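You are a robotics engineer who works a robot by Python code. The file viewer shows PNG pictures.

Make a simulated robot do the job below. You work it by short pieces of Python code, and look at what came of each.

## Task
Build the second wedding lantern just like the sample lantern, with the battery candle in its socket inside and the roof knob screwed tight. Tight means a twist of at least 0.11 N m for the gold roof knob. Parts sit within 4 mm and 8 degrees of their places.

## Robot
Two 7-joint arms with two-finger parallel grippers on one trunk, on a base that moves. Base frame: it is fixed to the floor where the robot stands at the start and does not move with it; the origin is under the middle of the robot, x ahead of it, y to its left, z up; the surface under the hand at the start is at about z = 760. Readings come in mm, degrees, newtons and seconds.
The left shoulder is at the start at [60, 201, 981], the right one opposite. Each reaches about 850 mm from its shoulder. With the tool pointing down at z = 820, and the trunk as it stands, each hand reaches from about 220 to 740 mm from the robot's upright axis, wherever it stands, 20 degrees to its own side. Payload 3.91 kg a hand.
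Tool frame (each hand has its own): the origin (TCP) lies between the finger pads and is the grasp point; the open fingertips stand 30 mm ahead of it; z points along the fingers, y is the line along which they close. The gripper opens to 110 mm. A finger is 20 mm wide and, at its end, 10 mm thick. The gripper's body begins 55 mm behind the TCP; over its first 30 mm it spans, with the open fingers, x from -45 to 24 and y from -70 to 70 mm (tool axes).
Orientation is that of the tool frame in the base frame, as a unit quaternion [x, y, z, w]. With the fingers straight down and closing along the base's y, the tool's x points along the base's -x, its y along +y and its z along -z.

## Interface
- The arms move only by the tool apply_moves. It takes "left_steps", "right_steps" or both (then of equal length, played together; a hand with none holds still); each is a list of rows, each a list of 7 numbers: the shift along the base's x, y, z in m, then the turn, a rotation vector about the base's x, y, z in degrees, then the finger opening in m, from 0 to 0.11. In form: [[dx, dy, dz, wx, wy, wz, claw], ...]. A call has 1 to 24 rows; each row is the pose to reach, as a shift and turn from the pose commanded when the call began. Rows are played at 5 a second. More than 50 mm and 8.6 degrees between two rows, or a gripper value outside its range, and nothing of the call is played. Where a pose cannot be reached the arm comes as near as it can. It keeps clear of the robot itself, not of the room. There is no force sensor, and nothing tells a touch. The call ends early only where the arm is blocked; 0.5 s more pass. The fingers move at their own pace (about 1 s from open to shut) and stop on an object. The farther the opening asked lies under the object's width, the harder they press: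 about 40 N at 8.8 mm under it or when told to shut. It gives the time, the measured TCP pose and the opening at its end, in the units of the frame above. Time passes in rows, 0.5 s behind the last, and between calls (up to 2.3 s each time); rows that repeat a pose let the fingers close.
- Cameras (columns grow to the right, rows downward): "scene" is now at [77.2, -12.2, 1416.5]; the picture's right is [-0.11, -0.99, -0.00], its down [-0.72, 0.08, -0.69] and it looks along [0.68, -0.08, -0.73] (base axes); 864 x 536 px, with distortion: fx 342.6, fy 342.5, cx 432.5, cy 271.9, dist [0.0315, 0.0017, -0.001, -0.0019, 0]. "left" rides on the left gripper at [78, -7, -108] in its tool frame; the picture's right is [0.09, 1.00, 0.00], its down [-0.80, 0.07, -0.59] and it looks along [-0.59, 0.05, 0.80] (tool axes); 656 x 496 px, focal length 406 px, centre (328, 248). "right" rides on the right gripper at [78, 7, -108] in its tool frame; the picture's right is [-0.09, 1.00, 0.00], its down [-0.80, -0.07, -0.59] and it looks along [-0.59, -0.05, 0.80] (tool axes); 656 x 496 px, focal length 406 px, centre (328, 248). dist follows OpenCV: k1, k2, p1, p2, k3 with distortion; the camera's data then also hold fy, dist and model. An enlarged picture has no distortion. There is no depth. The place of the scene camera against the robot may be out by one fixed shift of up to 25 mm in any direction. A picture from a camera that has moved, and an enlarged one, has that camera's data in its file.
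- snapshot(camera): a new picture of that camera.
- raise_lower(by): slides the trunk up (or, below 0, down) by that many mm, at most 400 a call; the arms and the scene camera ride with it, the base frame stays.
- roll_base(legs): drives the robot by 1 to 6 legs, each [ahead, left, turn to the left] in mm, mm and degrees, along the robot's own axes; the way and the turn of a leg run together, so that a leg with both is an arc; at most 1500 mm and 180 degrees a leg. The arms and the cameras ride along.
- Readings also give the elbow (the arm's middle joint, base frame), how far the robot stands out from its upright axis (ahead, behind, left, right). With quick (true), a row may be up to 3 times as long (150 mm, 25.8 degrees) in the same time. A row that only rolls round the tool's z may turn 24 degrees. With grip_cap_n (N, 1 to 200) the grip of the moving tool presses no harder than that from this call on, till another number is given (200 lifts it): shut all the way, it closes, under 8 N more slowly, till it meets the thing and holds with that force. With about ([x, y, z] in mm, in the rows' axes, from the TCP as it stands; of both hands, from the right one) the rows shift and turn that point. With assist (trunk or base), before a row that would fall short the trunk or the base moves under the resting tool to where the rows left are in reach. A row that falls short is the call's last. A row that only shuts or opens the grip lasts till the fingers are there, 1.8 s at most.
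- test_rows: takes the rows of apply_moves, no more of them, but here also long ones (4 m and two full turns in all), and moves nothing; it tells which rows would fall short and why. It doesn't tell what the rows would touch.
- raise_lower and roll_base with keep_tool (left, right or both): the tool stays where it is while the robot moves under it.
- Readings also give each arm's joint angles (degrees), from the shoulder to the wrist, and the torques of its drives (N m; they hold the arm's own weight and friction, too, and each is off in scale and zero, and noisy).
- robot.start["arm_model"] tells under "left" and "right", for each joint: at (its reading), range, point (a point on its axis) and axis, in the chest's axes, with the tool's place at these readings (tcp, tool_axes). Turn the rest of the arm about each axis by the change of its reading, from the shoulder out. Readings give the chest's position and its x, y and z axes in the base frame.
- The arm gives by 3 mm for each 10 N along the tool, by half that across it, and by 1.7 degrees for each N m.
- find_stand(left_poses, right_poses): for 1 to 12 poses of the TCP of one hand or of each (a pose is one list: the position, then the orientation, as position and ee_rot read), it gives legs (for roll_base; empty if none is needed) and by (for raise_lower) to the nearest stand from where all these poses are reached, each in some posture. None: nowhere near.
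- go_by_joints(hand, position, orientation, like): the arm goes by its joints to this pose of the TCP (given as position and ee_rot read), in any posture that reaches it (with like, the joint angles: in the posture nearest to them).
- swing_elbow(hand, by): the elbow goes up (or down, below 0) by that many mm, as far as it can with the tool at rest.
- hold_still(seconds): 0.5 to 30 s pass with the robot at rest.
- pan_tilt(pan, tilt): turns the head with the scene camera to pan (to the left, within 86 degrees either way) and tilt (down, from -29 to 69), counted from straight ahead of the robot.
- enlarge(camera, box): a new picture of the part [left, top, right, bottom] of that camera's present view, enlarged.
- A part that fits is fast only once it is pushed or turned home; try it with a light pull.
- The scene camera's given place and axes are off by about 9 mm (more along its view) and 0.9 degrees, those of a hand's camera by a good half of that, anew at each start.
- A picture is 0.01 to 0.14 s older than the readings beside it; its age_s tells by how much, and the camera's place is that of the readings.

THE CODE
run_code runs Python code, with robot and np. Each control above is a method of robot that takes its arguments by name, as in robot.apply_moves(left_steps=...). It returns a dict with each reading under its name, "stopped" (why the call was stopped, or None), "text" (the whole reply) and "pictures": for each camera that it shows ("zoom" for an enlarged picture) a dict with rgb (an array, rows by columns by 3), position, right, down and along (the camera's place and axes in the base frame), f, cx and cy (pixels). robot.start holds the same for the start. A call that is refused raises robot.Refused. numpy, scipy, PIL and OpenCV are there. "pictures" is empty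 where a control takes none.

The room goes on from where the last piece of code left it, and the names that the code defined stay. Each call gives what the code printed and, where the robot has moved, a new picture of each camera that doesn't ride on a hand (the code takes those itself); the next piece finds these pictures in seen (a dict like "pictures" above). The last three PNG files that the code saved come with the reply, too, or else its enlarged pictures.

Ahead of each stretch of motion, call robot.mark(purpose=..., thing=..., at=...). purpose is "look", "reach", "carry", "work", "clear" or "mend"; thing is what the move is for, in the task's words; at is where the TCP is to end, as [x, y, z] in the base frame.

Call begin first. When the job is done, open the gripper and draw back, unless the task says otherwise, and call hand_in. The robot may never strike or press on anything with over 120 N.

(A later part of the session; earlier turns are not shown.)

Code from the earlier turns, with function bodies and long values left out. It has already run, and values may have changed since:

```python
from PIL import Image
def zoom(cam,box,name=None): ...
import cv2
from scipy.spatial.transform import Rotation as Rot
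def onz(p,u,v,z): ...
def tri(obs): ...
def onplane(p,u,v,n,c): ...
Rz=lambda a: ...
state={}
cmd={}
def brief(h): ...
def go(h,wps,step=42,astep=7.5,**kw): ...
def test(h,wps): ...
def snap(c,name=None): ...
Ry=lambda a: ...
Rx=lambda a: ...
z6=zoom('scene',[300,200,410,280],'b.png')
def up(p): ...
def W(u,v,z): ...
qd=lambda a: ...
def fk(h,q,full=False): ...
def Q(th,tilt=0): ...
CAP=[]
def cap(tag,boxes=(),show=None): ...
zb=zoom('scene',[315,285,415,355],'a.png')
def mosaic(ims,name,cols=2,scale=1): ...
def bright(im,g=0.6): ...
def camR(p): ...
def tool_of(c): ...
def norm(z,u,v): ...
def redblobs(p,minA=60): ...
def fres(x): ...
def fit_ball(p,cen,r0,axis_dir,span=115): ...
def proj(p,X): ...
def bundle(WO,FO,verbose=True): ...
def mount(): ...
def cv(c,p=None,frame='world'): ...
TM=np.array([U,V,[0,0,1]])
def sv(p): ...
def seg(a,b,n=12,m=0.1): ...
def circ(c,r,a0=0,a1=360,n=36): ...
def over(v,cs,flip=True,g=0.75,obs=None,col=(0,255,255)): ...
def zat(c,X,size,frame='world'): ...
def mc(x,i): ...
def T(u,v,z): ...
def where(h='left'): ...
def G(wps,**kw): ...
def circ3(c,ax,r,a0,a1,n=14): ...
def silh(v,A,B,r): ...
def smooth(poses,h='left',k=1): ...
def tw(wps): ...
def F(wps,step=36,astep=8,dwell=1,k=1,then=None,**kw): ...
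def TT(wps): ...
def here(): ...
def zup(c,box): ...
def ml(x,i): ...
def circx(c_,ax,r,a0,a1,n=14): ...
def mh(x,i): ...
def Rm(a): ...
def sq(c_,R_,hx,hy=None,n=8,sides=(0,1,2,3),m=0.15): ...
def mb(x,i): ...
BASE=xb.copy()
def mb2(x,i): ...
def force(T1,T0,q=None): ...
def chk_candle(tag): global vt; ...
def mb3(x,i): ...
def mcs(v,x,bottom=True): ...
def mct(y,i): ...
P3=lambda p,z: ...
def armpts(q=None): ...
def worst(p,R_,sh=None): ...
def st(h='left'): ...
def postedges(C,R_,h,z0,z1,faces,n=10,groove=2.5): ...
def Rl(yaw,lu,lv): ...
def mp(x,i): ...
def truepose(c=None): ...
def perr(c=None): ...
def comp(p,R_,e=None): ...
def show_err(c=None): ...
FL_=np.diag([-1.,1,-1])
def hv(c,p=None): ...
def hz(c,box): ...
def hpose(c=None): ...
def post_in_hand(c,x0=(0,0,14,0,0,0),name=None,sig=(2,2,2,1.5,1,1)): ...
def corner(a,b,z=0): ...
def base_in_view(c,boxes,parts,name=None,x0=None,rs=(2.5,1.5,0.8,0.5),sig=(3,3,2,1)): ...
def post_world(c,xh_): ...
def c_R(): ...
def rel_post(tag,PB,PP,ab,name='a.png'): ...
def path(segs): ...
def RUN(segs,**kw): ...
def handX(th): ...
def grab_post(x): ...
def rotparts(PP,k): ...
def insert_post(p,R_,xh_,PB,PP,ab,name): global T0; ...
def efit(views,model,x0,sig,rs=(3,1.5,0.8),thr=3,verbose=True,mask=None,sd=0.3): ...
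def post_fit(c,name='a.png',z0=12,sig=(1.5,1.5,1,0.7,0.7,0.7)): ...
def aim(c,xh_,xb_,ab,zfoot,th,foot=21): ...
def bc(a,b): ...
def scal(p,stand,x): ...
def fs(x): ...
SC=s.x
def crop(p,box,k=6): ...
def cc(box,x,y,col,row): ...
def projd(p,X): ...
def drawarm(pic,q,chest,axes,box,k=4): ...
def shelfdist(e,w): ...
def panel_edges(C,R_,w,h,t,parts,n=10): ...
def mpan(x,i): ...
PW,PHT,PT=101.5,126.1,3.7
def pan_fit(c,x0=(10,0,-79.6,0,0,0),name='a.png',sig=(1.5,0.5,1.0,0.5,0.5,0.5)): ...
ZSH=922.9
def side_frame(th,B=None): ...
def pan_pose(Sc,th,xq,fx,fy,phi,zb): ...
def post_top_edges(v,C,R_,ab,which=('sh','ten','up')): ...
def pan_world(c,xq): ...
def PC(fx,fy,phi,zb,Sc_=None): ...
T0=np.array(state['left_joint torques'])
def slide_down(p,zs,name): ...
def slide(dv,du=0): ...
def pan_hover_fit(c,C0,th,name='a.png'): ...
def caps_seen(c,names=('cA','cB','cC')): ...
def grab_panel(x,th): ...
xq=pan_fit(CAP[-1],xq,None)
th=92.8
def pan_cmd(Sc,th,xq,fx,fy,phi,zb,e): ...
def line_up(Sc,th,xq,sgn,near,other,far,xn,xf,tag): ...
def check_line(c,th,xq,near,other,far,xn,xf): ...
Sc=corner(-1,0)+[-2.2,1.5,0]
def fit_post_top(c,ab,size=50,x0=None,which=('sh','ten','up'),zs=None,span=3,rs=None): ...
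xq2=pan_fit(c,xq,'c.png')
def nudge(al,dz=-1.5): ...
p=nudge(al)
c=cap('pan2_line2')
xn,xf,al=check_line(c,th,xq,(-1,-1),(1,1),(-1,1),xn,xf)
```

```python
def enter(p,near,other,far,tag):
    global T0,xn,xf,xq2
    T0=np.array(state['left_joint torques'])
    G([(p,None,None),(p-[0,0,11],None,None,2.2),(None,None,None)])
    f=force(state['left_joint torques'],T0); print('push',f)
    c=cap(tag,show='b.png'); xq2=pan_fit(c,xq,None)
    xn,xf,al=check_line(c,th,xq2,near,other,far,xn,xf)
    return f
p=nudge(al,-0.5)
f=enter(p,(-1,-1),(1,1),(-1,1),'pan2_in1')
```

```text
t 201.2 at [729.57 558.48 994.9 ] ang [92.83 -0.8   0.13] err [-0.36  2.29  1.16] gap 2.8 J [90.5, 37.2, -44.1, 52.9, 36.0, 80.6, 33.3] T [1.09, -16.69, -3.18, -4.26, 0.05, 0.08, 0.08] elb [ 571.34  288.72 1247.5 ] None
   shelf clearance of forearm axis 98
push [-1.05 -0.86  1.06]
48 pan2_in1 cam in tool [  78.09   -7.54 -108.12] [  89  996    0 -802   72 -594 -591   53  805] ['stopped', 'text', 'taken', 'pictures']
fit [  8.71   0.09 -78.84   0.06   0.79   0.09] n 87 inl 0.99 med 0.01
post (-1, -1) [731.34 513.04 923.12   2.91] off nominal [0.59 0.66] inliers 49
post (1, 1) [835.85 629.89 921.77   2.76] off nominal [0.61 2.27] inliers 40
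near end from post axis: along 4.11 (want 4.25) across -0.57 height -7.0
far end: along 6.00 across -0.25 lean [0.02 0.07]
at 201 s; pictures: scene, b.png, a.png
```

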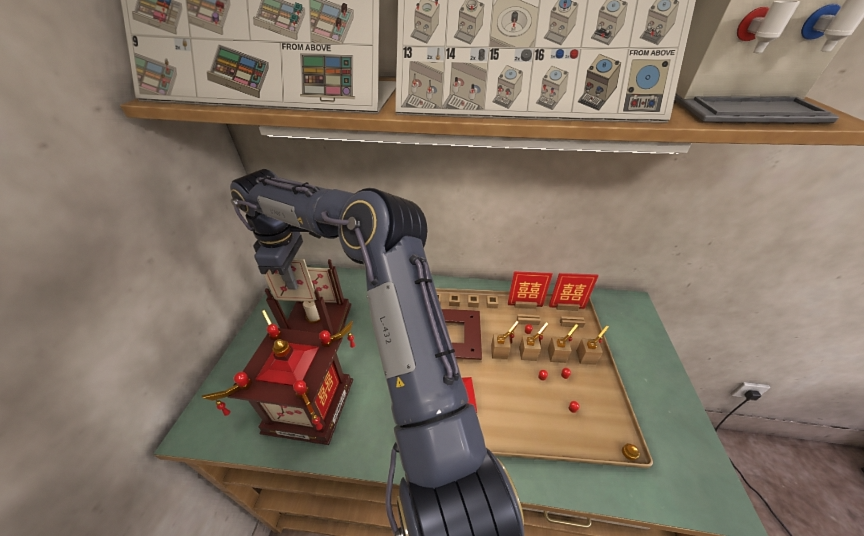

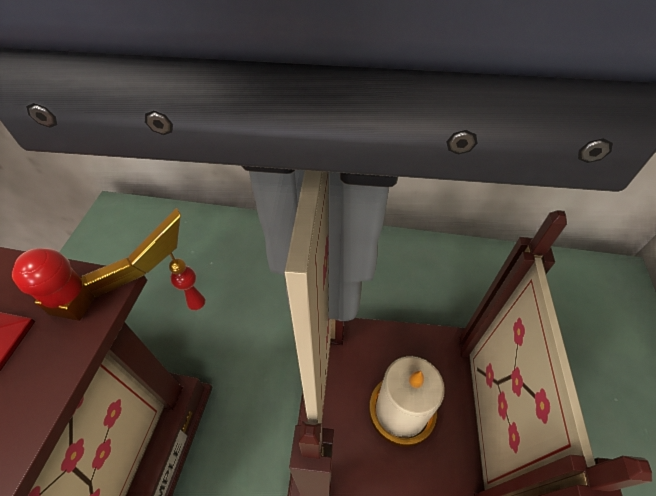

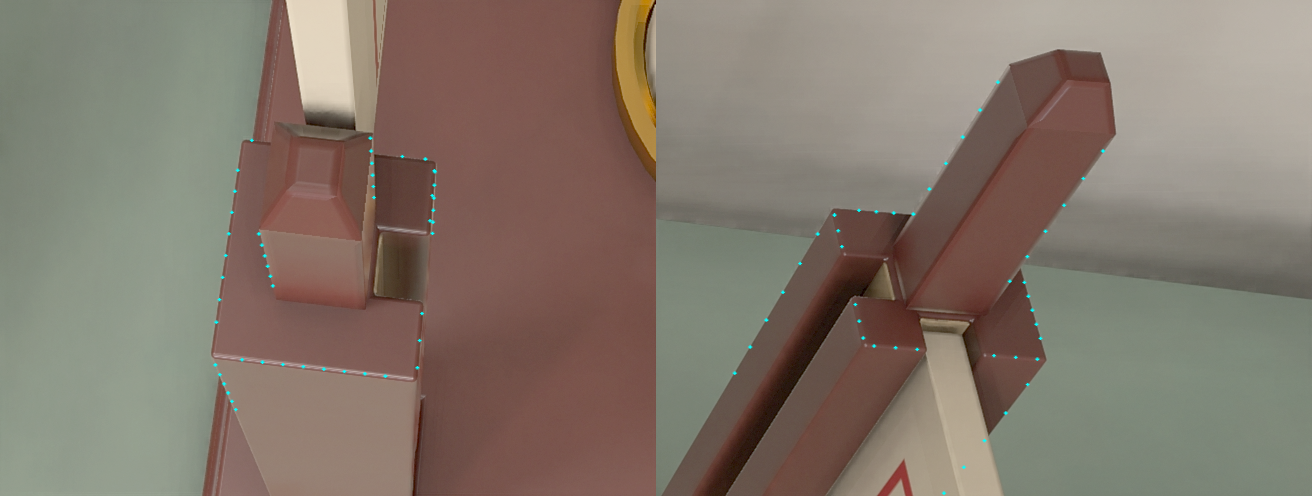

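```python
tip,e=tri([(up(cv(CAP[45])),205,177),(up(cv(CAP[46])),192,231),(up(cv(CAP[48])),179,210),(scal(zb,1,SC),66,220),(scal(z6,0,SC),119,80)]); print('sample eave tip',tip,e)
assert tip[0]<656
p=p+[-0.3,0.2,0]
ok=slide_down(p,872.0,'second blossom panel')
c=cap('pan2_in2',show='a.png'); show_err()
zc=zoom('scene',[240,220,380,345],'b.png')
```

```text
sample eave tip [656.05 595.03 960.58] [0.4, 1.7, 0.5, 0.4, 0.9]
Traceback (most recent call last):
  File "code98", line 2, in <module>
    assert tip[0]<656
           ^^^^^^^^^^
AssertionError
at 201 s; pictures: none, as the robot has not moved
```

```python
zg=scal(zoom('scene',[225,190,345,310]),1,SC)
t,Rh=hpose()
def boxpts(x0,x1,y,z0,z1):
    P_=lambda a,b,c_:t+Rh@np.array([a,b,c_])
    return [seg(P_(x0,s*y,z),P_(x1,s*y,z),12,0) for s in(-1,1) for z in(z0,z1)]+[seg(P_(x,-y,z0),P_(x,y,z0),20,0) for x in(x0,)]
im=over(zg,boxpts(-24,24,55,55,85),False,.7)
for P_,T_ in boxpts(-24,45,70,55,85):
    for q in proj(zg,P_): cv2.circle(im,(int(q[0]),int(q[1])),1,(255,255,0),-1)
Image.fromarray(np.ascontiguousarray(im)).save('a.png')
```

```text
at 201 s; pictures: a.png
```

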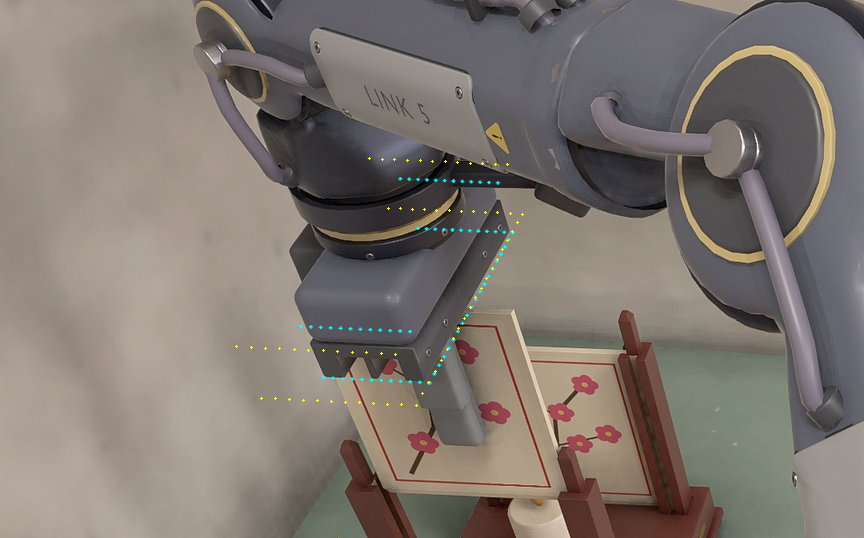

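```python
p=p+[-0.3,0.2,0]
ok=slide_down(p,872.0,'second blossom panel')
c=cap('pan2_in2',show='a.png'); show_err()
zc=zoom('scene',[240,220,380,345],'b.png')
```

```text
t 204.5 at [729.04 556.33 885.6 ] ang [92.83 -1.5   0.33] err [-0.6  -0.07  1.6 ] gap 2.8 J [89.6, 44.9, -41.0, 59.5, 38.8, 66.9, 31.1] T [-0.65, -15.06, -1.93, -3.19, 0.37, 0.46, 0.15] elb [ 593.17  298.21 1207.5 ] None
   shelf clearance of forearm axis 177
push [-0.99 -3.98 -1.29]
t 205.6 at [730.04 557.05 876.  ] ang [92.74 -1.09  0.35] err [0.4  0.66 9.  ] gap 2.8 J [90.1, 46.3, -40.5, 58.7, 39.2, 66.4, 31.0] T [0.17, -10.26, -0.9, -1.74, 0.47, -0.49, 0.21] elb [ 597.05  295.78 1201.2 ] None
   shelf clearance of forearm axis 182
push [  0.51   0.04 -11.44]
49 pan2_in2 cam in tool [  78.04   -5.75 -108.54] [  88  996    1 -800   71 -595 -593   52  803] ['stopped', 'text', 'taken', 'pictures']
true [729.46 556.78 876.16] ang [92.74 -1.08  0.32] err [-0.18  0.39  9.16] [0.32 0.25 0.06]
at 206 s; pictures: scene, a.png, b.png
```

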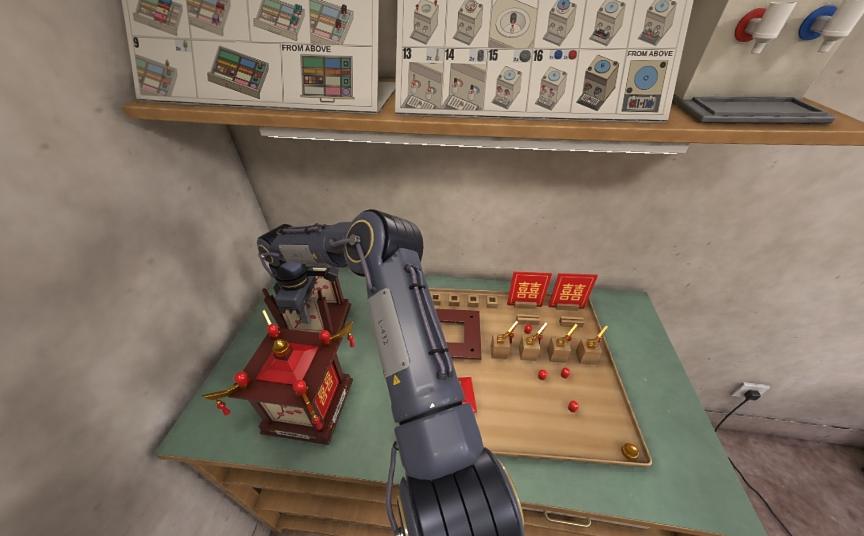

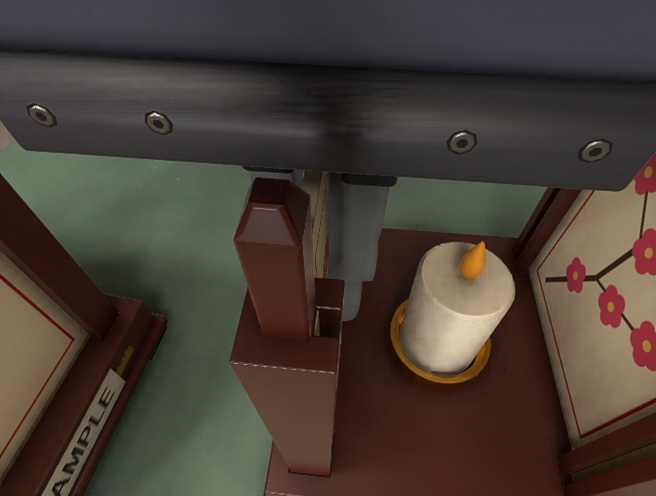

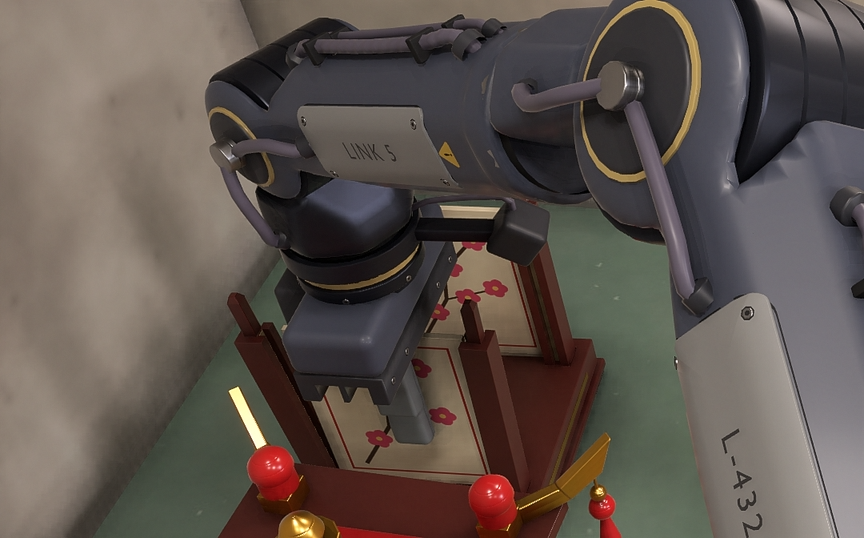

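```python
z1_=scal(zoom('scene',[262,278,352,345]),1,SC)
a_=zup(CAP[-1],[262,190,392,290]); b_=zup(CAP[-1],[250,400,380,496])
Pl=lambda a,z:corner(-1,a)*[1,1,0]+[0,0,z]
im=over(z1_,[seg(Pl(-1,793),Pl(1,793),30,0),seg(Pl(-1,919),Pl(1,919),30,0),seg(Pl(1,793),Pl(1,953),30,0),seg(Pl(-1,793),Pl(-1,953),30,0)],False,.6)
Image.fromarray(np.ascontiguousarray(im)).save('a.png')
mosaic([bright(a_['rgb'],.6),bright(b_['rgb'],.6)],'b.png')
```

```text
at 206 s; pictures: a.png, b.png
```

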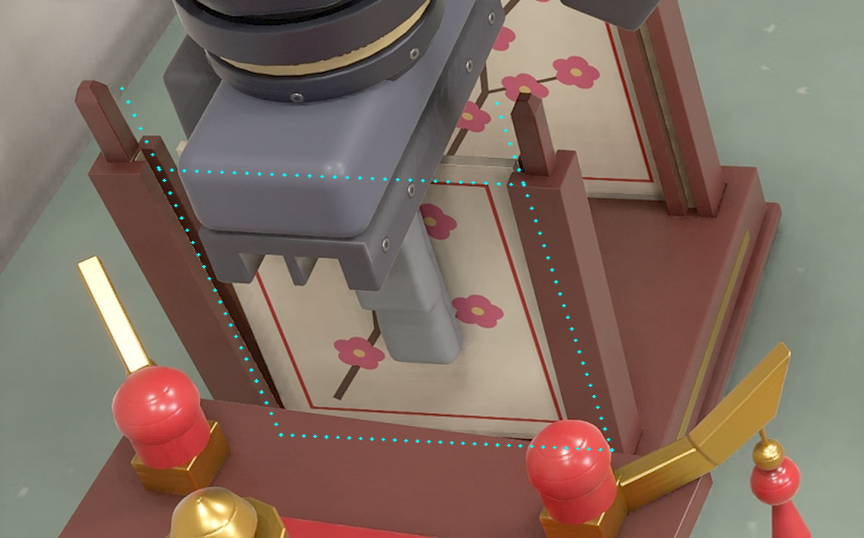

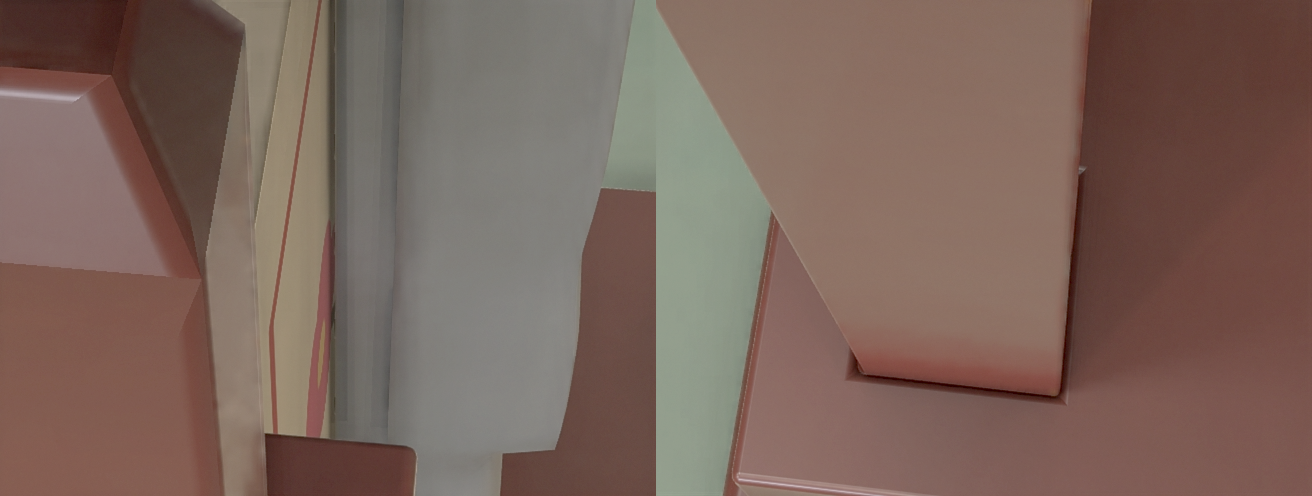

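```python
za_=scal(zoom('scene',[255,280,305,320]),1,SC); zb2=scal(zoom('scene',[280,305,345,345]),1,SC)
mosaic([bright(za_['rgb'],.5),bright(zb2['rgb'],.5)],'a.png',cols=1)
for n,uv in dict(FL=(93,84),FR=(527,97)).items(): print(n,onz(z1_,*uv,953))
print(corner(-1,1),corner(-1,-1))
print('panel top corners',onplane(z1_,180,150,np.array([1.,0,0]),724),onplane(z1_,512,170,np.array([1.,0,0]),728.5))
print('border bottom corners',onplane(z1_,313,407,np.array([1.,0,0]),724.5),onplane(z1_,563,421,np.array([1.,0,0]),728.2),'border top right',onplane(z1_,489,184,np.array([1.,0,0]),728.2))
c=CAP[-1]
d_=zup(c,[310,200,430,330]); e_z=zup(c,[215,160,385,400])
mosaic([bright(d_['rgb'],.5),bright(e_z['rgb'],.5)],'b.png')
```

```text
FL [726.05 631.24 953.  ]
FR [734.03 504.52 953.  ]
[725.38 622.25 793.  ] [730.75 512.38 793.  ]
panel top corners [724.   611.56 929.8 ] [728.5  513.02 927.46]
border bottom corners [724.5  605.79 810.43] [728.2  524.06 809.53] border top right [728.2  521.47 920.87]
at 206 s; pictures: a.png, b.png
```

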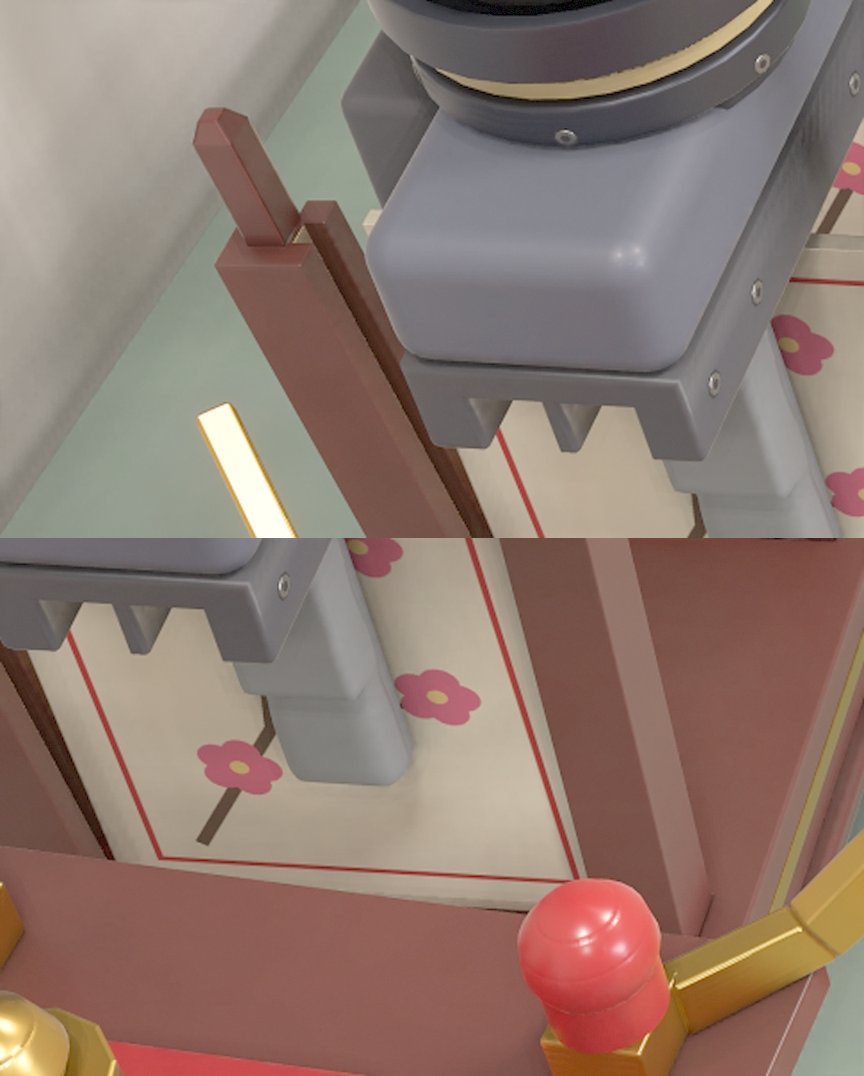

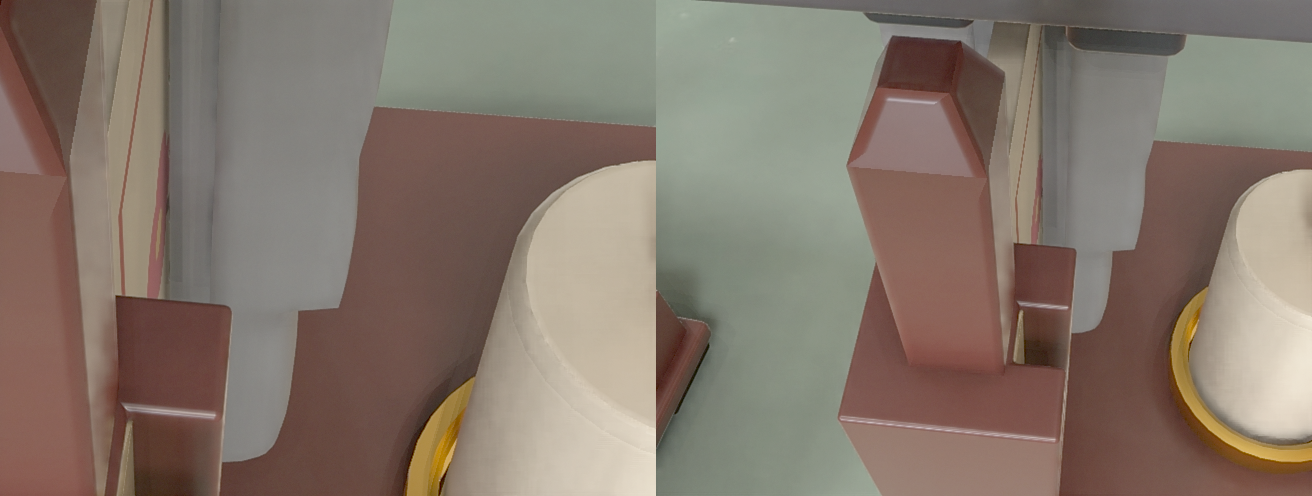

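```python
robot.mark(purpose='mend',thing='second blossom panel, wedged on the left groove lip',at=list(W(p[0],p[1],905)))
G([(P3(p,876),None,None,5),(P3(p,886),None,None,2.5),(None,None,None)])
print('push',force(state['left_joint torques'],T0))
def look_front(name='a.png'):
    z=scal(zoom('scene',[250,270,350,345]),1,SC); Image.fromarray(bright(z['rgb'],.55)).save(name); return z
z1_=look_front()
c=cap('pan2_lift',show='b.png')
```

```text
t 207.2 at [729.78 557.16 883.3 ] ang [92.73 -0.89  1.05] err [ 0.14  0.77 -2.7 ] gap 2.8 J [90.2, 45.5, -40.7, 58.3, 38.5, 68.1, 31.4] T [2.03, -21.51, -4.77, -5.57, 0.34, -0.24, 0.15] elb [ 594.96  299.68 1205.3 ] None
   shelf clearance of forearm axis 176
push [-1.75 -0.7  10.18]
50 pan2_lift cam in tool [  77.64   -6.7  -108.16] [  87  996    2 -802   71 -593 -591   50  805] ['stopped', 'text', 'taken', 'pictures']
at 207 s; pictures: scene, a.png, b.png
```

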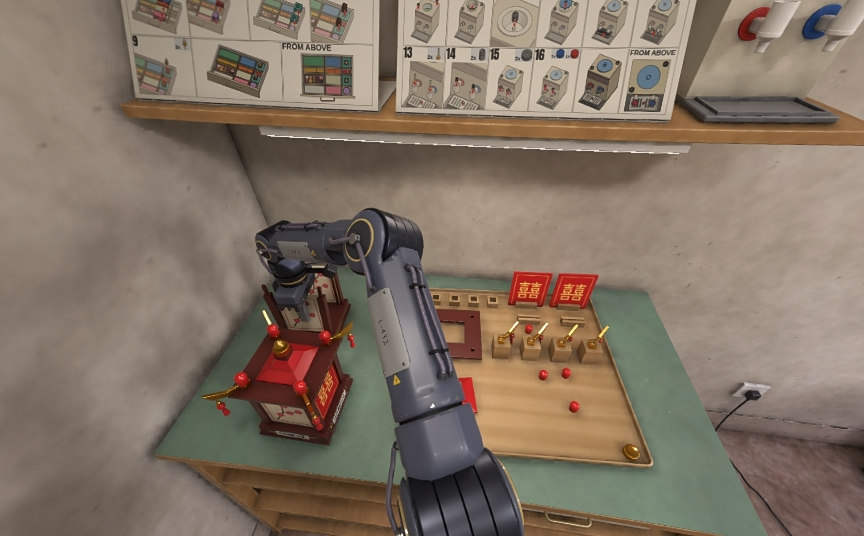

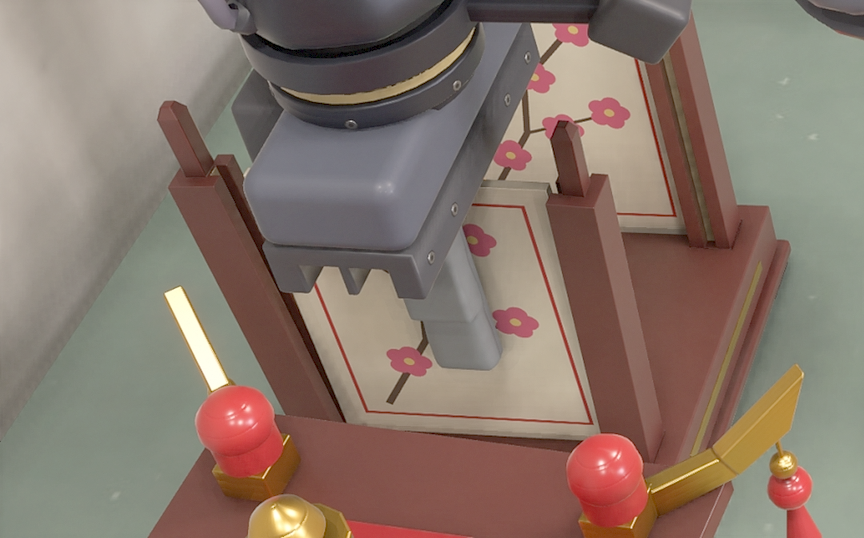

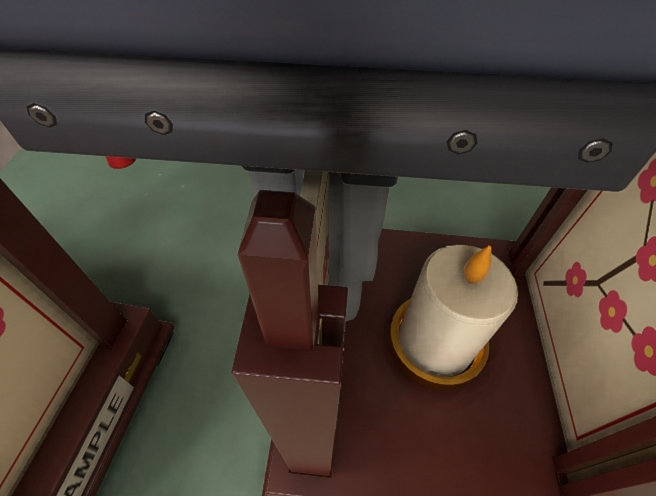

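```python
def warp_to(src,dst):
    Ks=np.array([[src['f'],0,src['cx']],[0,src['f'],src['cy']],[0,0,1]]);Kd=np.array([[dst['f'],0,dst['cx']],[0,dst['f'],dst['cy']],[0,0,1]])
    return cv2.warpPerspective(src['rgb'],Kd@np.linalg.inv(Ks),(dst['rgb'].shape[1],dst['rgb'].shape[0]))
now=zoom('scene',[270,285,370,360]); old=warp_to(zc,now)
g1=cv2.cvtColor(now['rgb'],cv2.COLOR_RGB2GRAY).astype(np.float32); g0=cv2.cvtColor(old,cv2.COLOR_RGB2GRAY).astype(np.float32)
sh,_=cv2.phaseCorrelate(g0[290:420,330:620],g1[290:420,330:620]); print(sh)
old=cv2.warpAffine(old,np.float32([[1,0,sh[0]],[0,1,sh[1]]]),(864,538))
mosaic([bright(old,.5),bright(now['rgb'],.5)],'a.png',cols=1)
d=np.dstack([bright(old,.5)[...,0],bright(now['rgb'],.5)[...,0],bright(now['rgb'],.5)[...,0]]); Image.fromarray(d).save('b.png')
```

```text
(1.4666658494417675, 1.7628466600836958)
at 207 s; pictures: a.png, b.png
```

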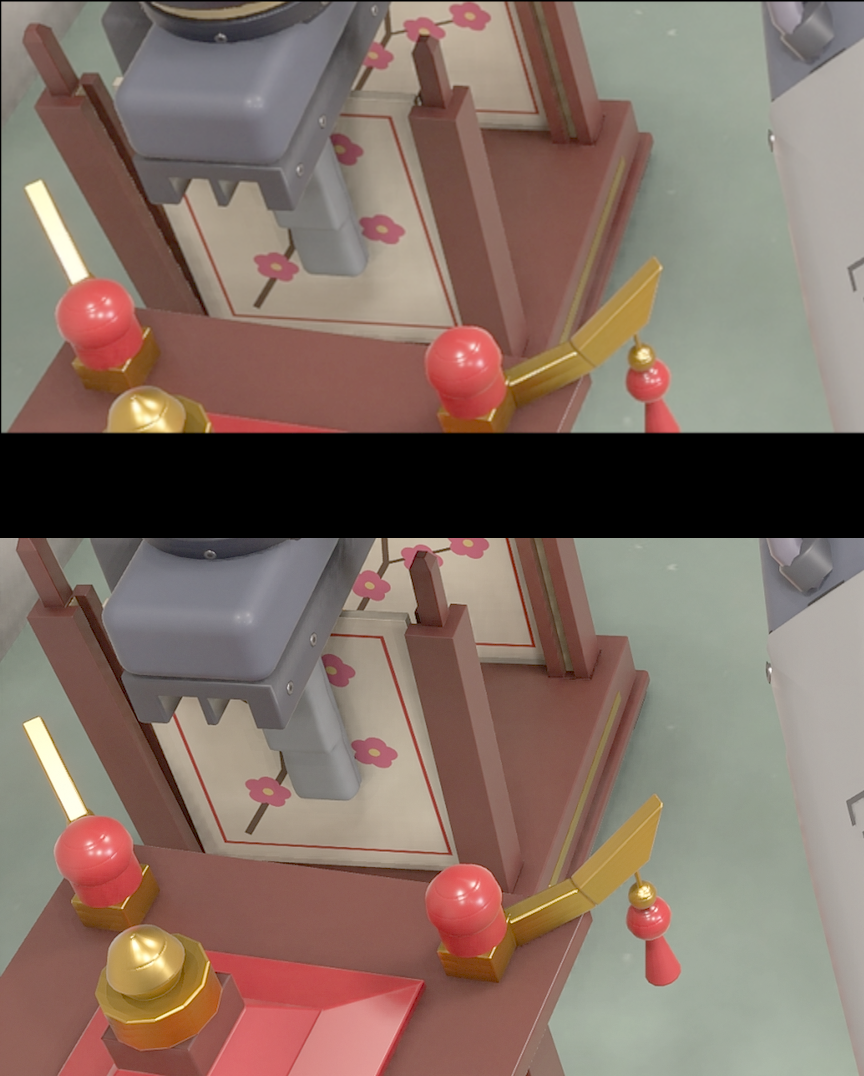

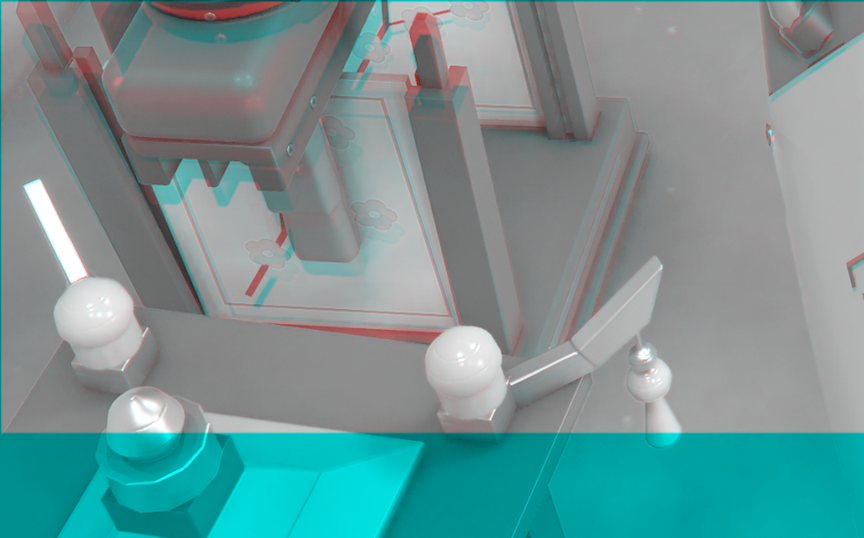

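```python
G([(P3(p,878.5),None,None,2),(None,None,None)])
print('push',force(state['left_joint torques'],T0))
zq=zoom('scene',[268,300,308,335]); zq_=scal(zq,1,SC)
im=cv2.resize(bright(zq['rgb'],.45),None,fx=1.3,fy=1.3,interpolation=cv2.INTER_CUBIC); Image.fromarray(im).save('a.png')
print(zq['f'],zq_['position'])
z1_=look_front('b.png')
```

```text
t 208.3 at [728.5  557.94 878.6 ] ang [92.99 -0.97  0.57] err [-1.14  1.55  0.1 ] gap 2.8 J [90.3, 45.9, -40.5, 58.7, 38.9, 67.1, 31.1] T [0.29, -18.95, -3.32, -5.84, 0.92, -0.71, 0.15] elb [ 593.38  300.66 1205.9 ] None
   shelf clearance of forearm axis 180
push [2.44 0.19 4.15]
5289.6 [ 210.09  183.26 1513.01]
at 208 s; pictures: scene, a.png, b.png
```

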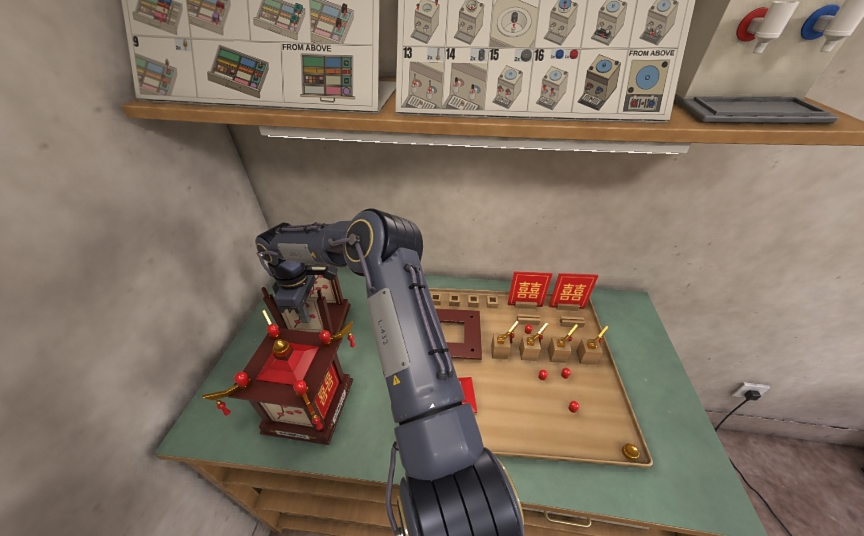

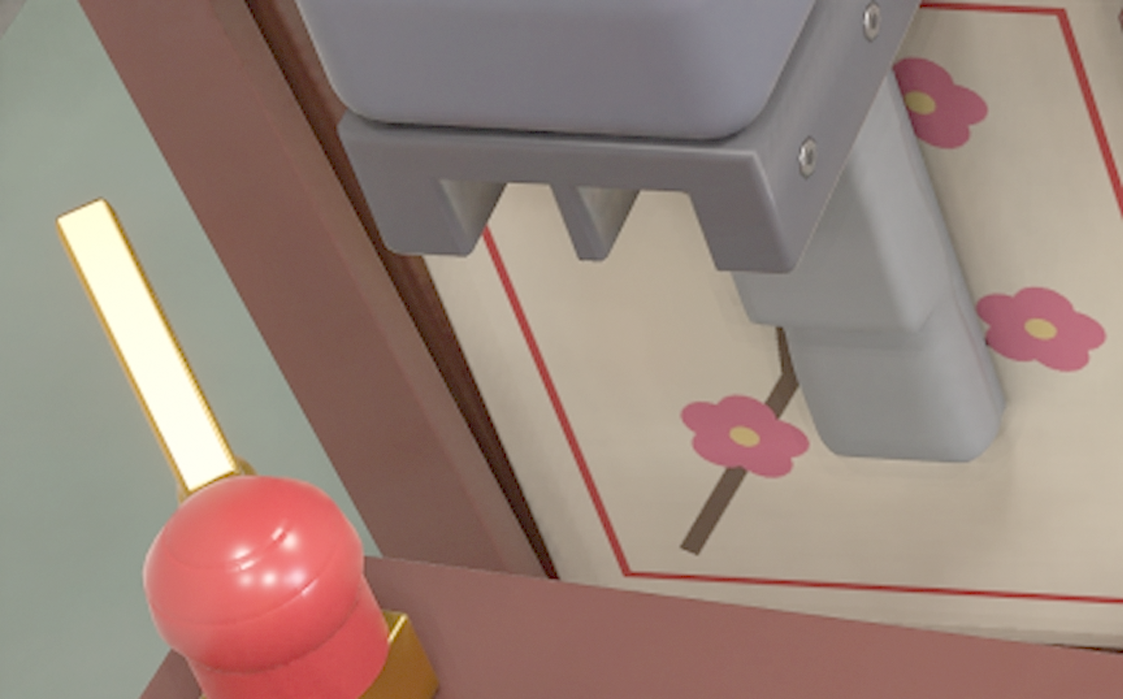

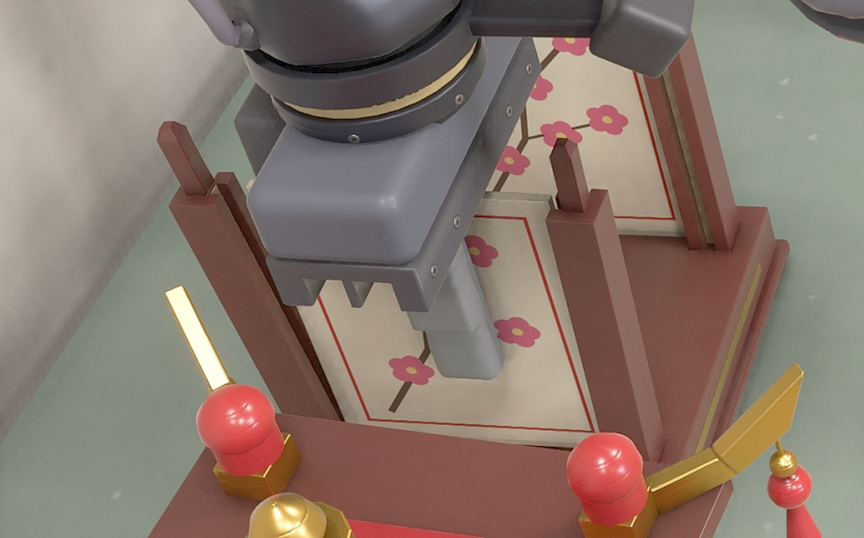

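```python
q0=cmd['left'][1]; p0=here()
G([(p0+[-2.8,0,-1],Rz(0.9)*q0,None,1.2),(None,None,None)])
print('push',force(state['left_joint torques'],T0))
z1_=look_front('b.png')
```

```text
t 209.2 at [728.2  557.61 875.3 ] ang [93.15 -1.05  0.09] err [ 1.36  1.21 -2.2 ] gap 2.8 J [90.1, 45.5, -40.4, 59.9, 39.3, 66.0, 30.9] T [1.83, -18.8, -3.96, -4.23, -0.02, 0.02, 0.2] elb [ 594.14  298.49 1203.9 ] None
   shelf clearance of forearm axis 181
push [-2.79 -1.46  5.68]
at 209 s; pictures: scene, b.png
```

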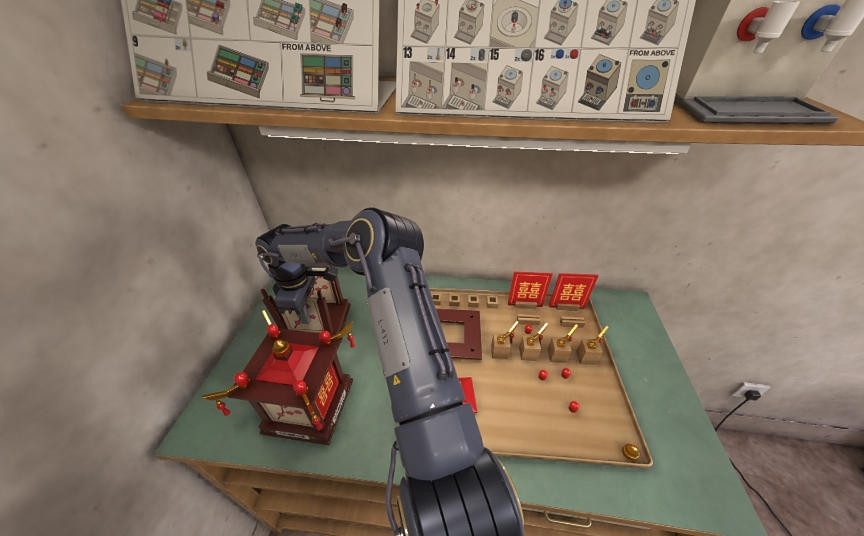

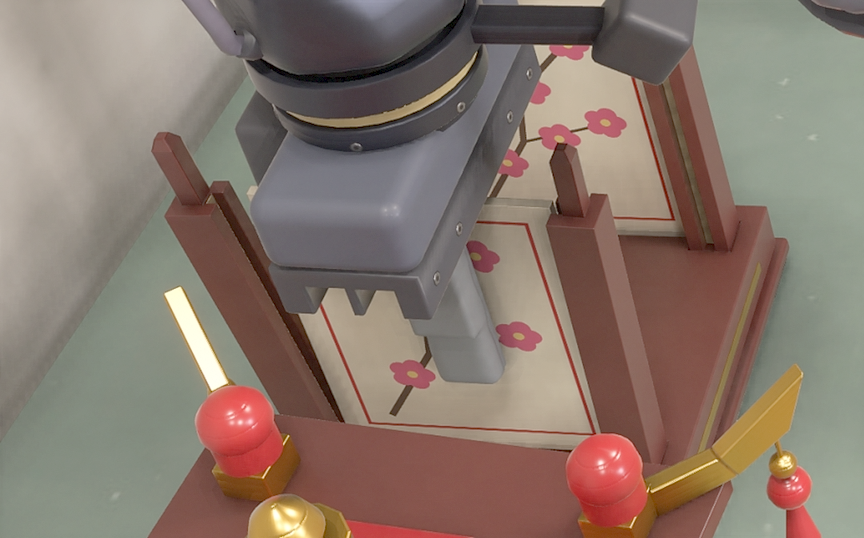

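```python
G([(P3(p0+[-2.8,0,0],871),Rz(0.9)*q0,None,2.5),(P3(p0+[-5.2,0,0],871),Rz(2.2)*q0,None,1.2),(None,None,None)])
print('push',force(state['left_joint torques'],T0))
z1_=look_front('b.png')
zq=zoom('scene',[268,300,308,335]); im=cv2.resize(bright(zq['rgb'],.45),None,fx=1.3,fy=1.3,interpolation=cv2.INTER_CUBIC); Image.fromarray(im).save('a.png')
```

```text
t 210.5 at [726.94 556.99 876.2 ] ang [94.15 -1.13 -0.4 ] err [2.5 0.6 5.2] gap 3.0 J [90.2, 45.4, -40.3, 60.3, 39.6, 65.5, 31.3] T [2.51, -11.84, -3.13, -0.6, -0.86, 0.23, 0.61] elb [ 594.14  298.49 1203.9 ] None
   shelf clearance of forearm axis 183
push [-6.03 -0.79 -6.28]
at 211 s; pictures: scene, b.png, a.png
```

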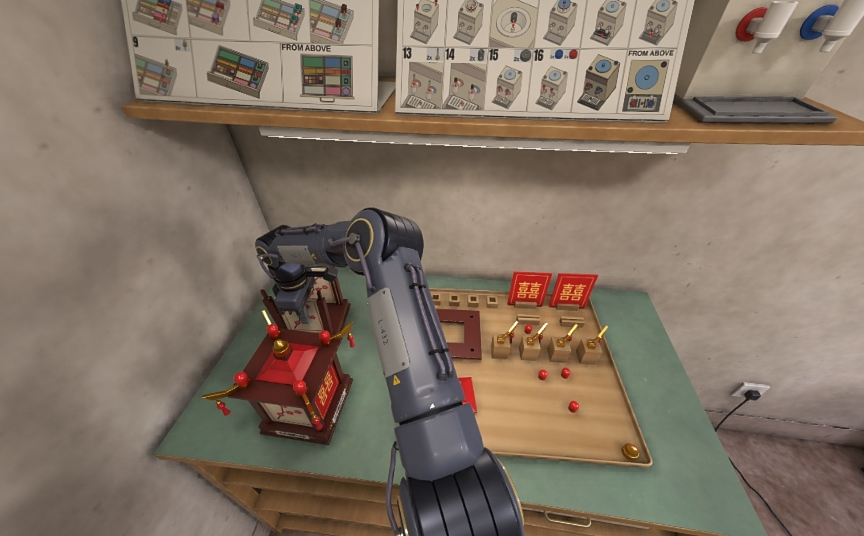

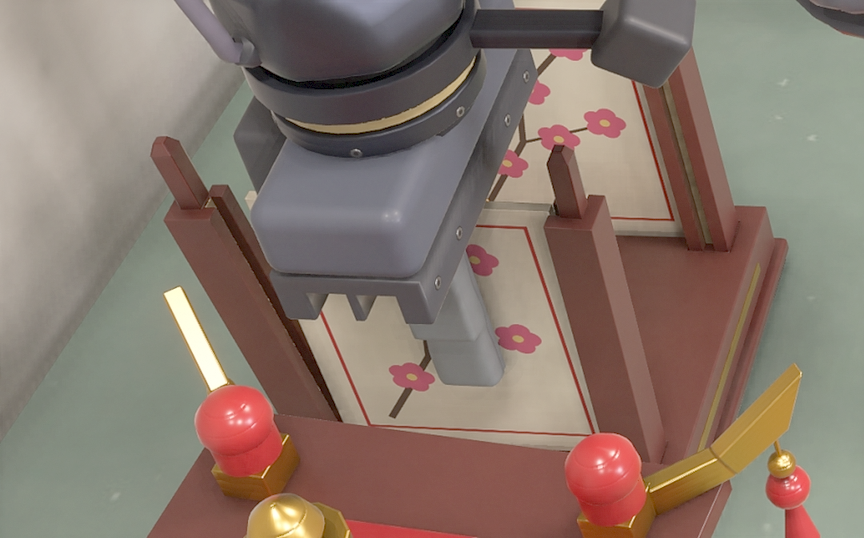

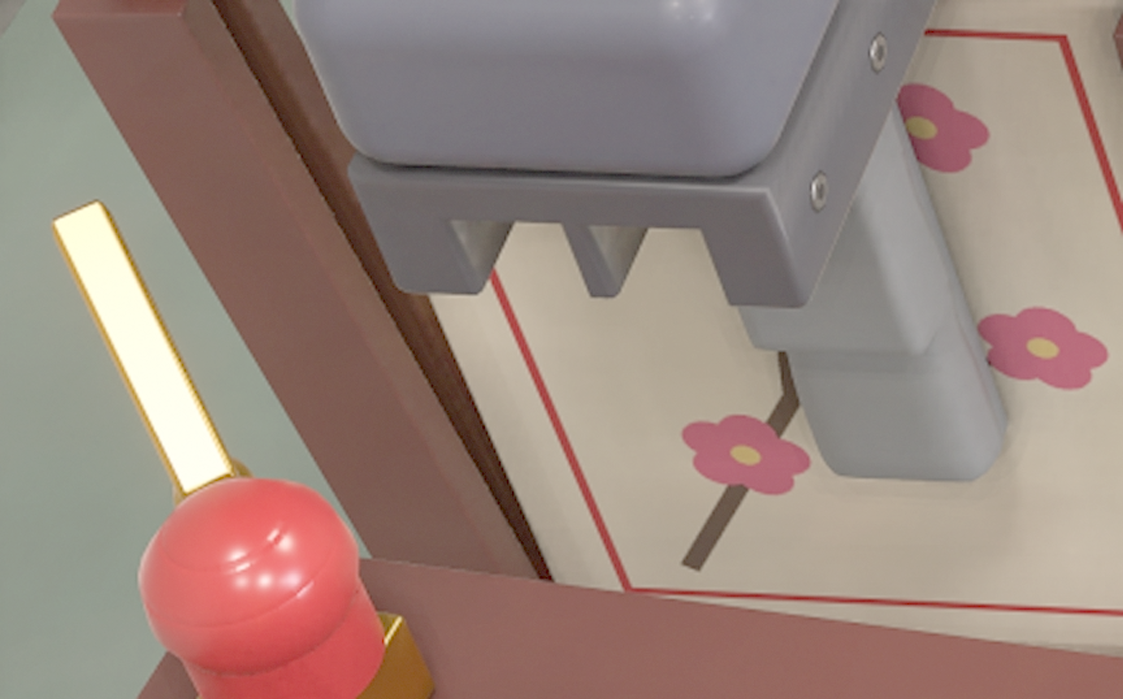

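```python
G([(P3(p0+[-7.0,0,0],865),Rz(2.8)*q0,None,2),(None,None,None)])
print('push',force(state['left_joint torques'],T0))
z1_=look_front('b.png')
zq=zoom('scene',[268,300,308,335]); im=cv2.resize(bright(zq['rgb'],.45),None,fx=1.3,fy=1.3,interpolation=cv2.INTER_CUBIC); Image.fromarray(im).save('a.png')
```

```text
t 211.6 at [725.28 559.24 872.5 ] ang [94.81 -0.69 -0.8 ] err [2.65 2.85 7.5 ] gap 3.0 J [90.7, 45.6, -39.9, 60.5, 40.3, 65.2, 31.3] T [2.17, -10.18, -1.92, -0.23, -0.82, 0.78, 0.6] elb [ 594.62  298.36 1207.  ] None
   shelf clearance of forearm axis 185
push [-5.84 -1.83 -9.12]
at 212 s; pictures: scene, b.png, a.png
```

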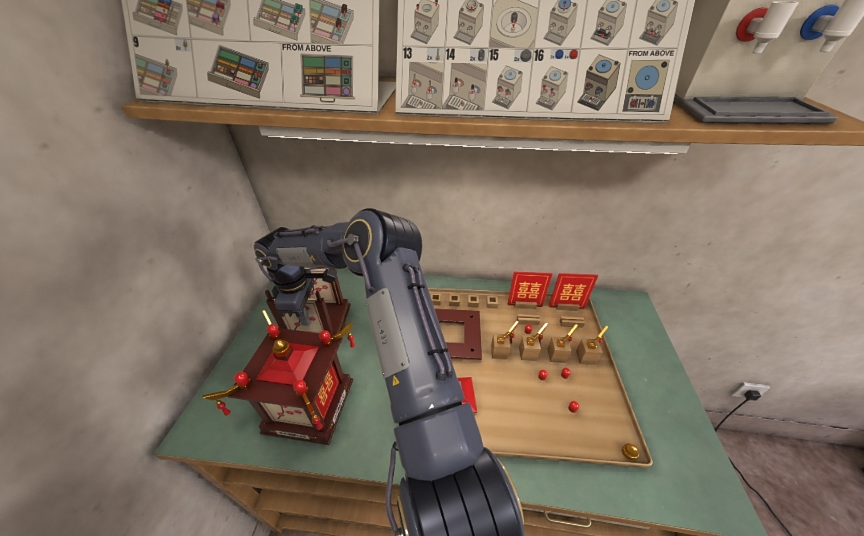

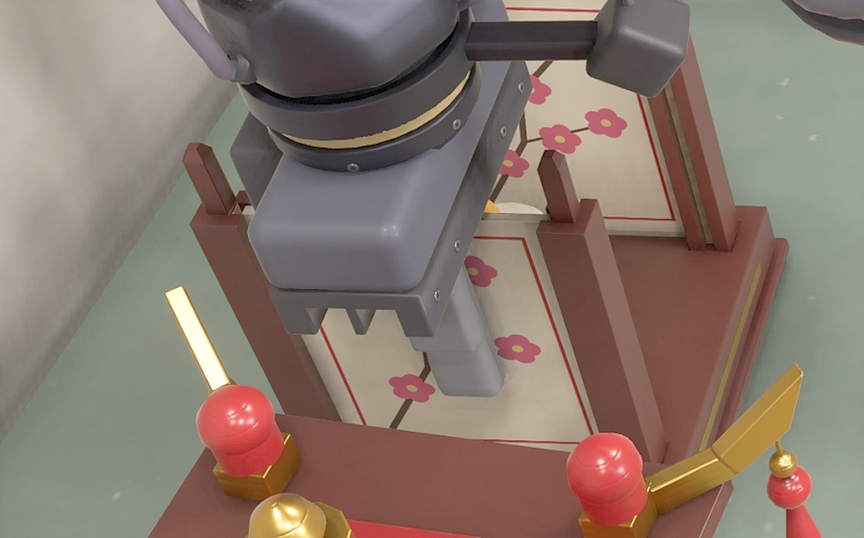

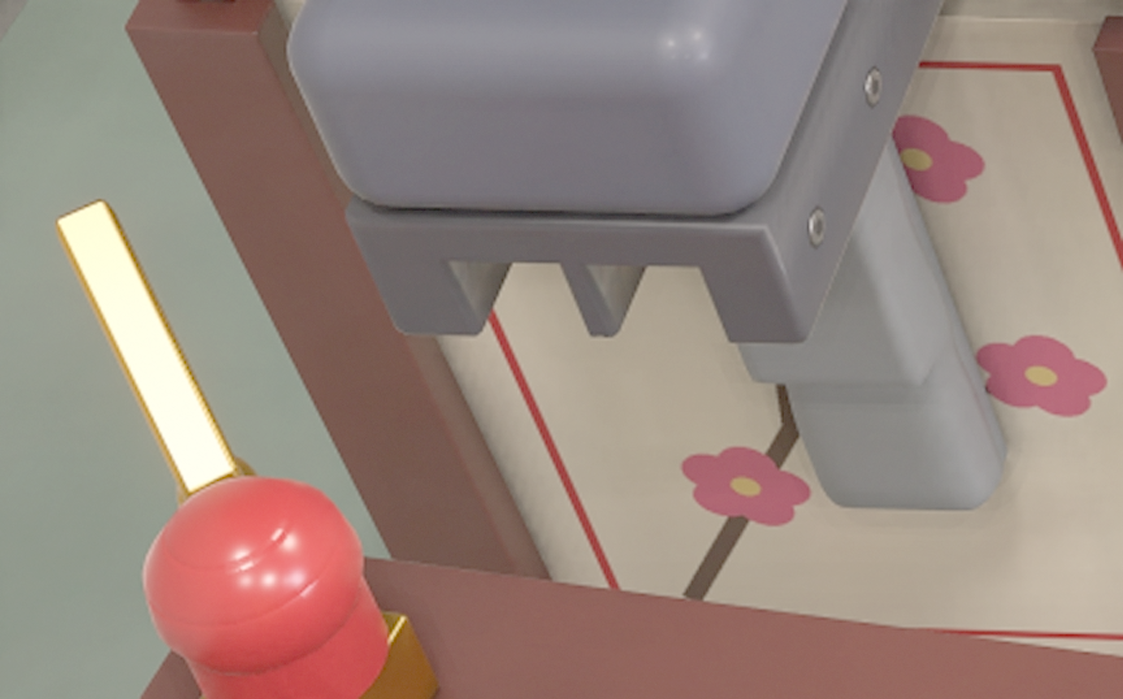

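```python
robot.mark(purpose='clear',thing='second blossom panel',at=list(W(760,470,985)))
pn=P3(p0+[-1.0,0.4,0],870.5)
G([(pn,q0,None,2.5),(None,None,22)])
print('push',force(state['left_joint torques'],T0))
RUN([([(P3(pn,888),None,22,9),(P3(pn,960),None,26,16),((765,500,990),Q(75),40,20),((778,455,992),Q(60),44,20)],34,8.4,1,2)])
c=cap('after_pan2',show='b.png'); show_err()
z1_=look_front('c.png')
PT_={}; ims=[]
for ab in((1,1),(1,-1),(-1,1),(-1,-1)):
    q=proj(up(cv(c)),corner(*ab,130))[0]; print(ab,q)
```

```text
t 213.1 at [728.68 558.02 869.5 ] ang [92.83 -0.87  0.23] err [ 0.05  1.22 -1.  ] gap 21.8 J [90.7, 46.4, -39.8, 58.9, 39.4, 66.0, 30.7] T [0.58, -17.21, -3.46, -3.66, 0.0, 0.0, 0.02] elb [ 593.88  301.83 1198.5 ] None
   shelf clearance of forearm axis 183
push [-2.1  -2.38  2.76]
18 rows
t 217.6 at [777.18 455.06 991.7 ] ang [59.97  0.18  0.18] err [-0.82  0.06 -0.3 ] gap 43.3 J [76.0, 31.2, -40.2, 61.1, 26.6, 75.2, 13.9] T [-1.15, -15.11, -2.35, -4.68, -0.03, 0.07, 0.16] elb [ 569.27  235.45 1275.  ] None
   shelf clearance of forearm axis 80
51 after_pan2 cam in tool [  77.59   -7.48 -107.58] [  90  996   -1 -801   71 -594 -592   54  804] ['stopped', 'text', 'taken', 'pictures']
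true [777.31 454.92 991.35] ang [60.02  0.24  0.21] err [-0.69 -0.08 -0.65] [-0.11  0.3   0.02]
(1, 1) [301.4  101.59]
(1, -1) [381.03 201.61]
(-1, 1) [148.27 147.85]
(-1, -1) [195.94 274.95]
at 218 s; pictures: scene, b.png, c.png
```

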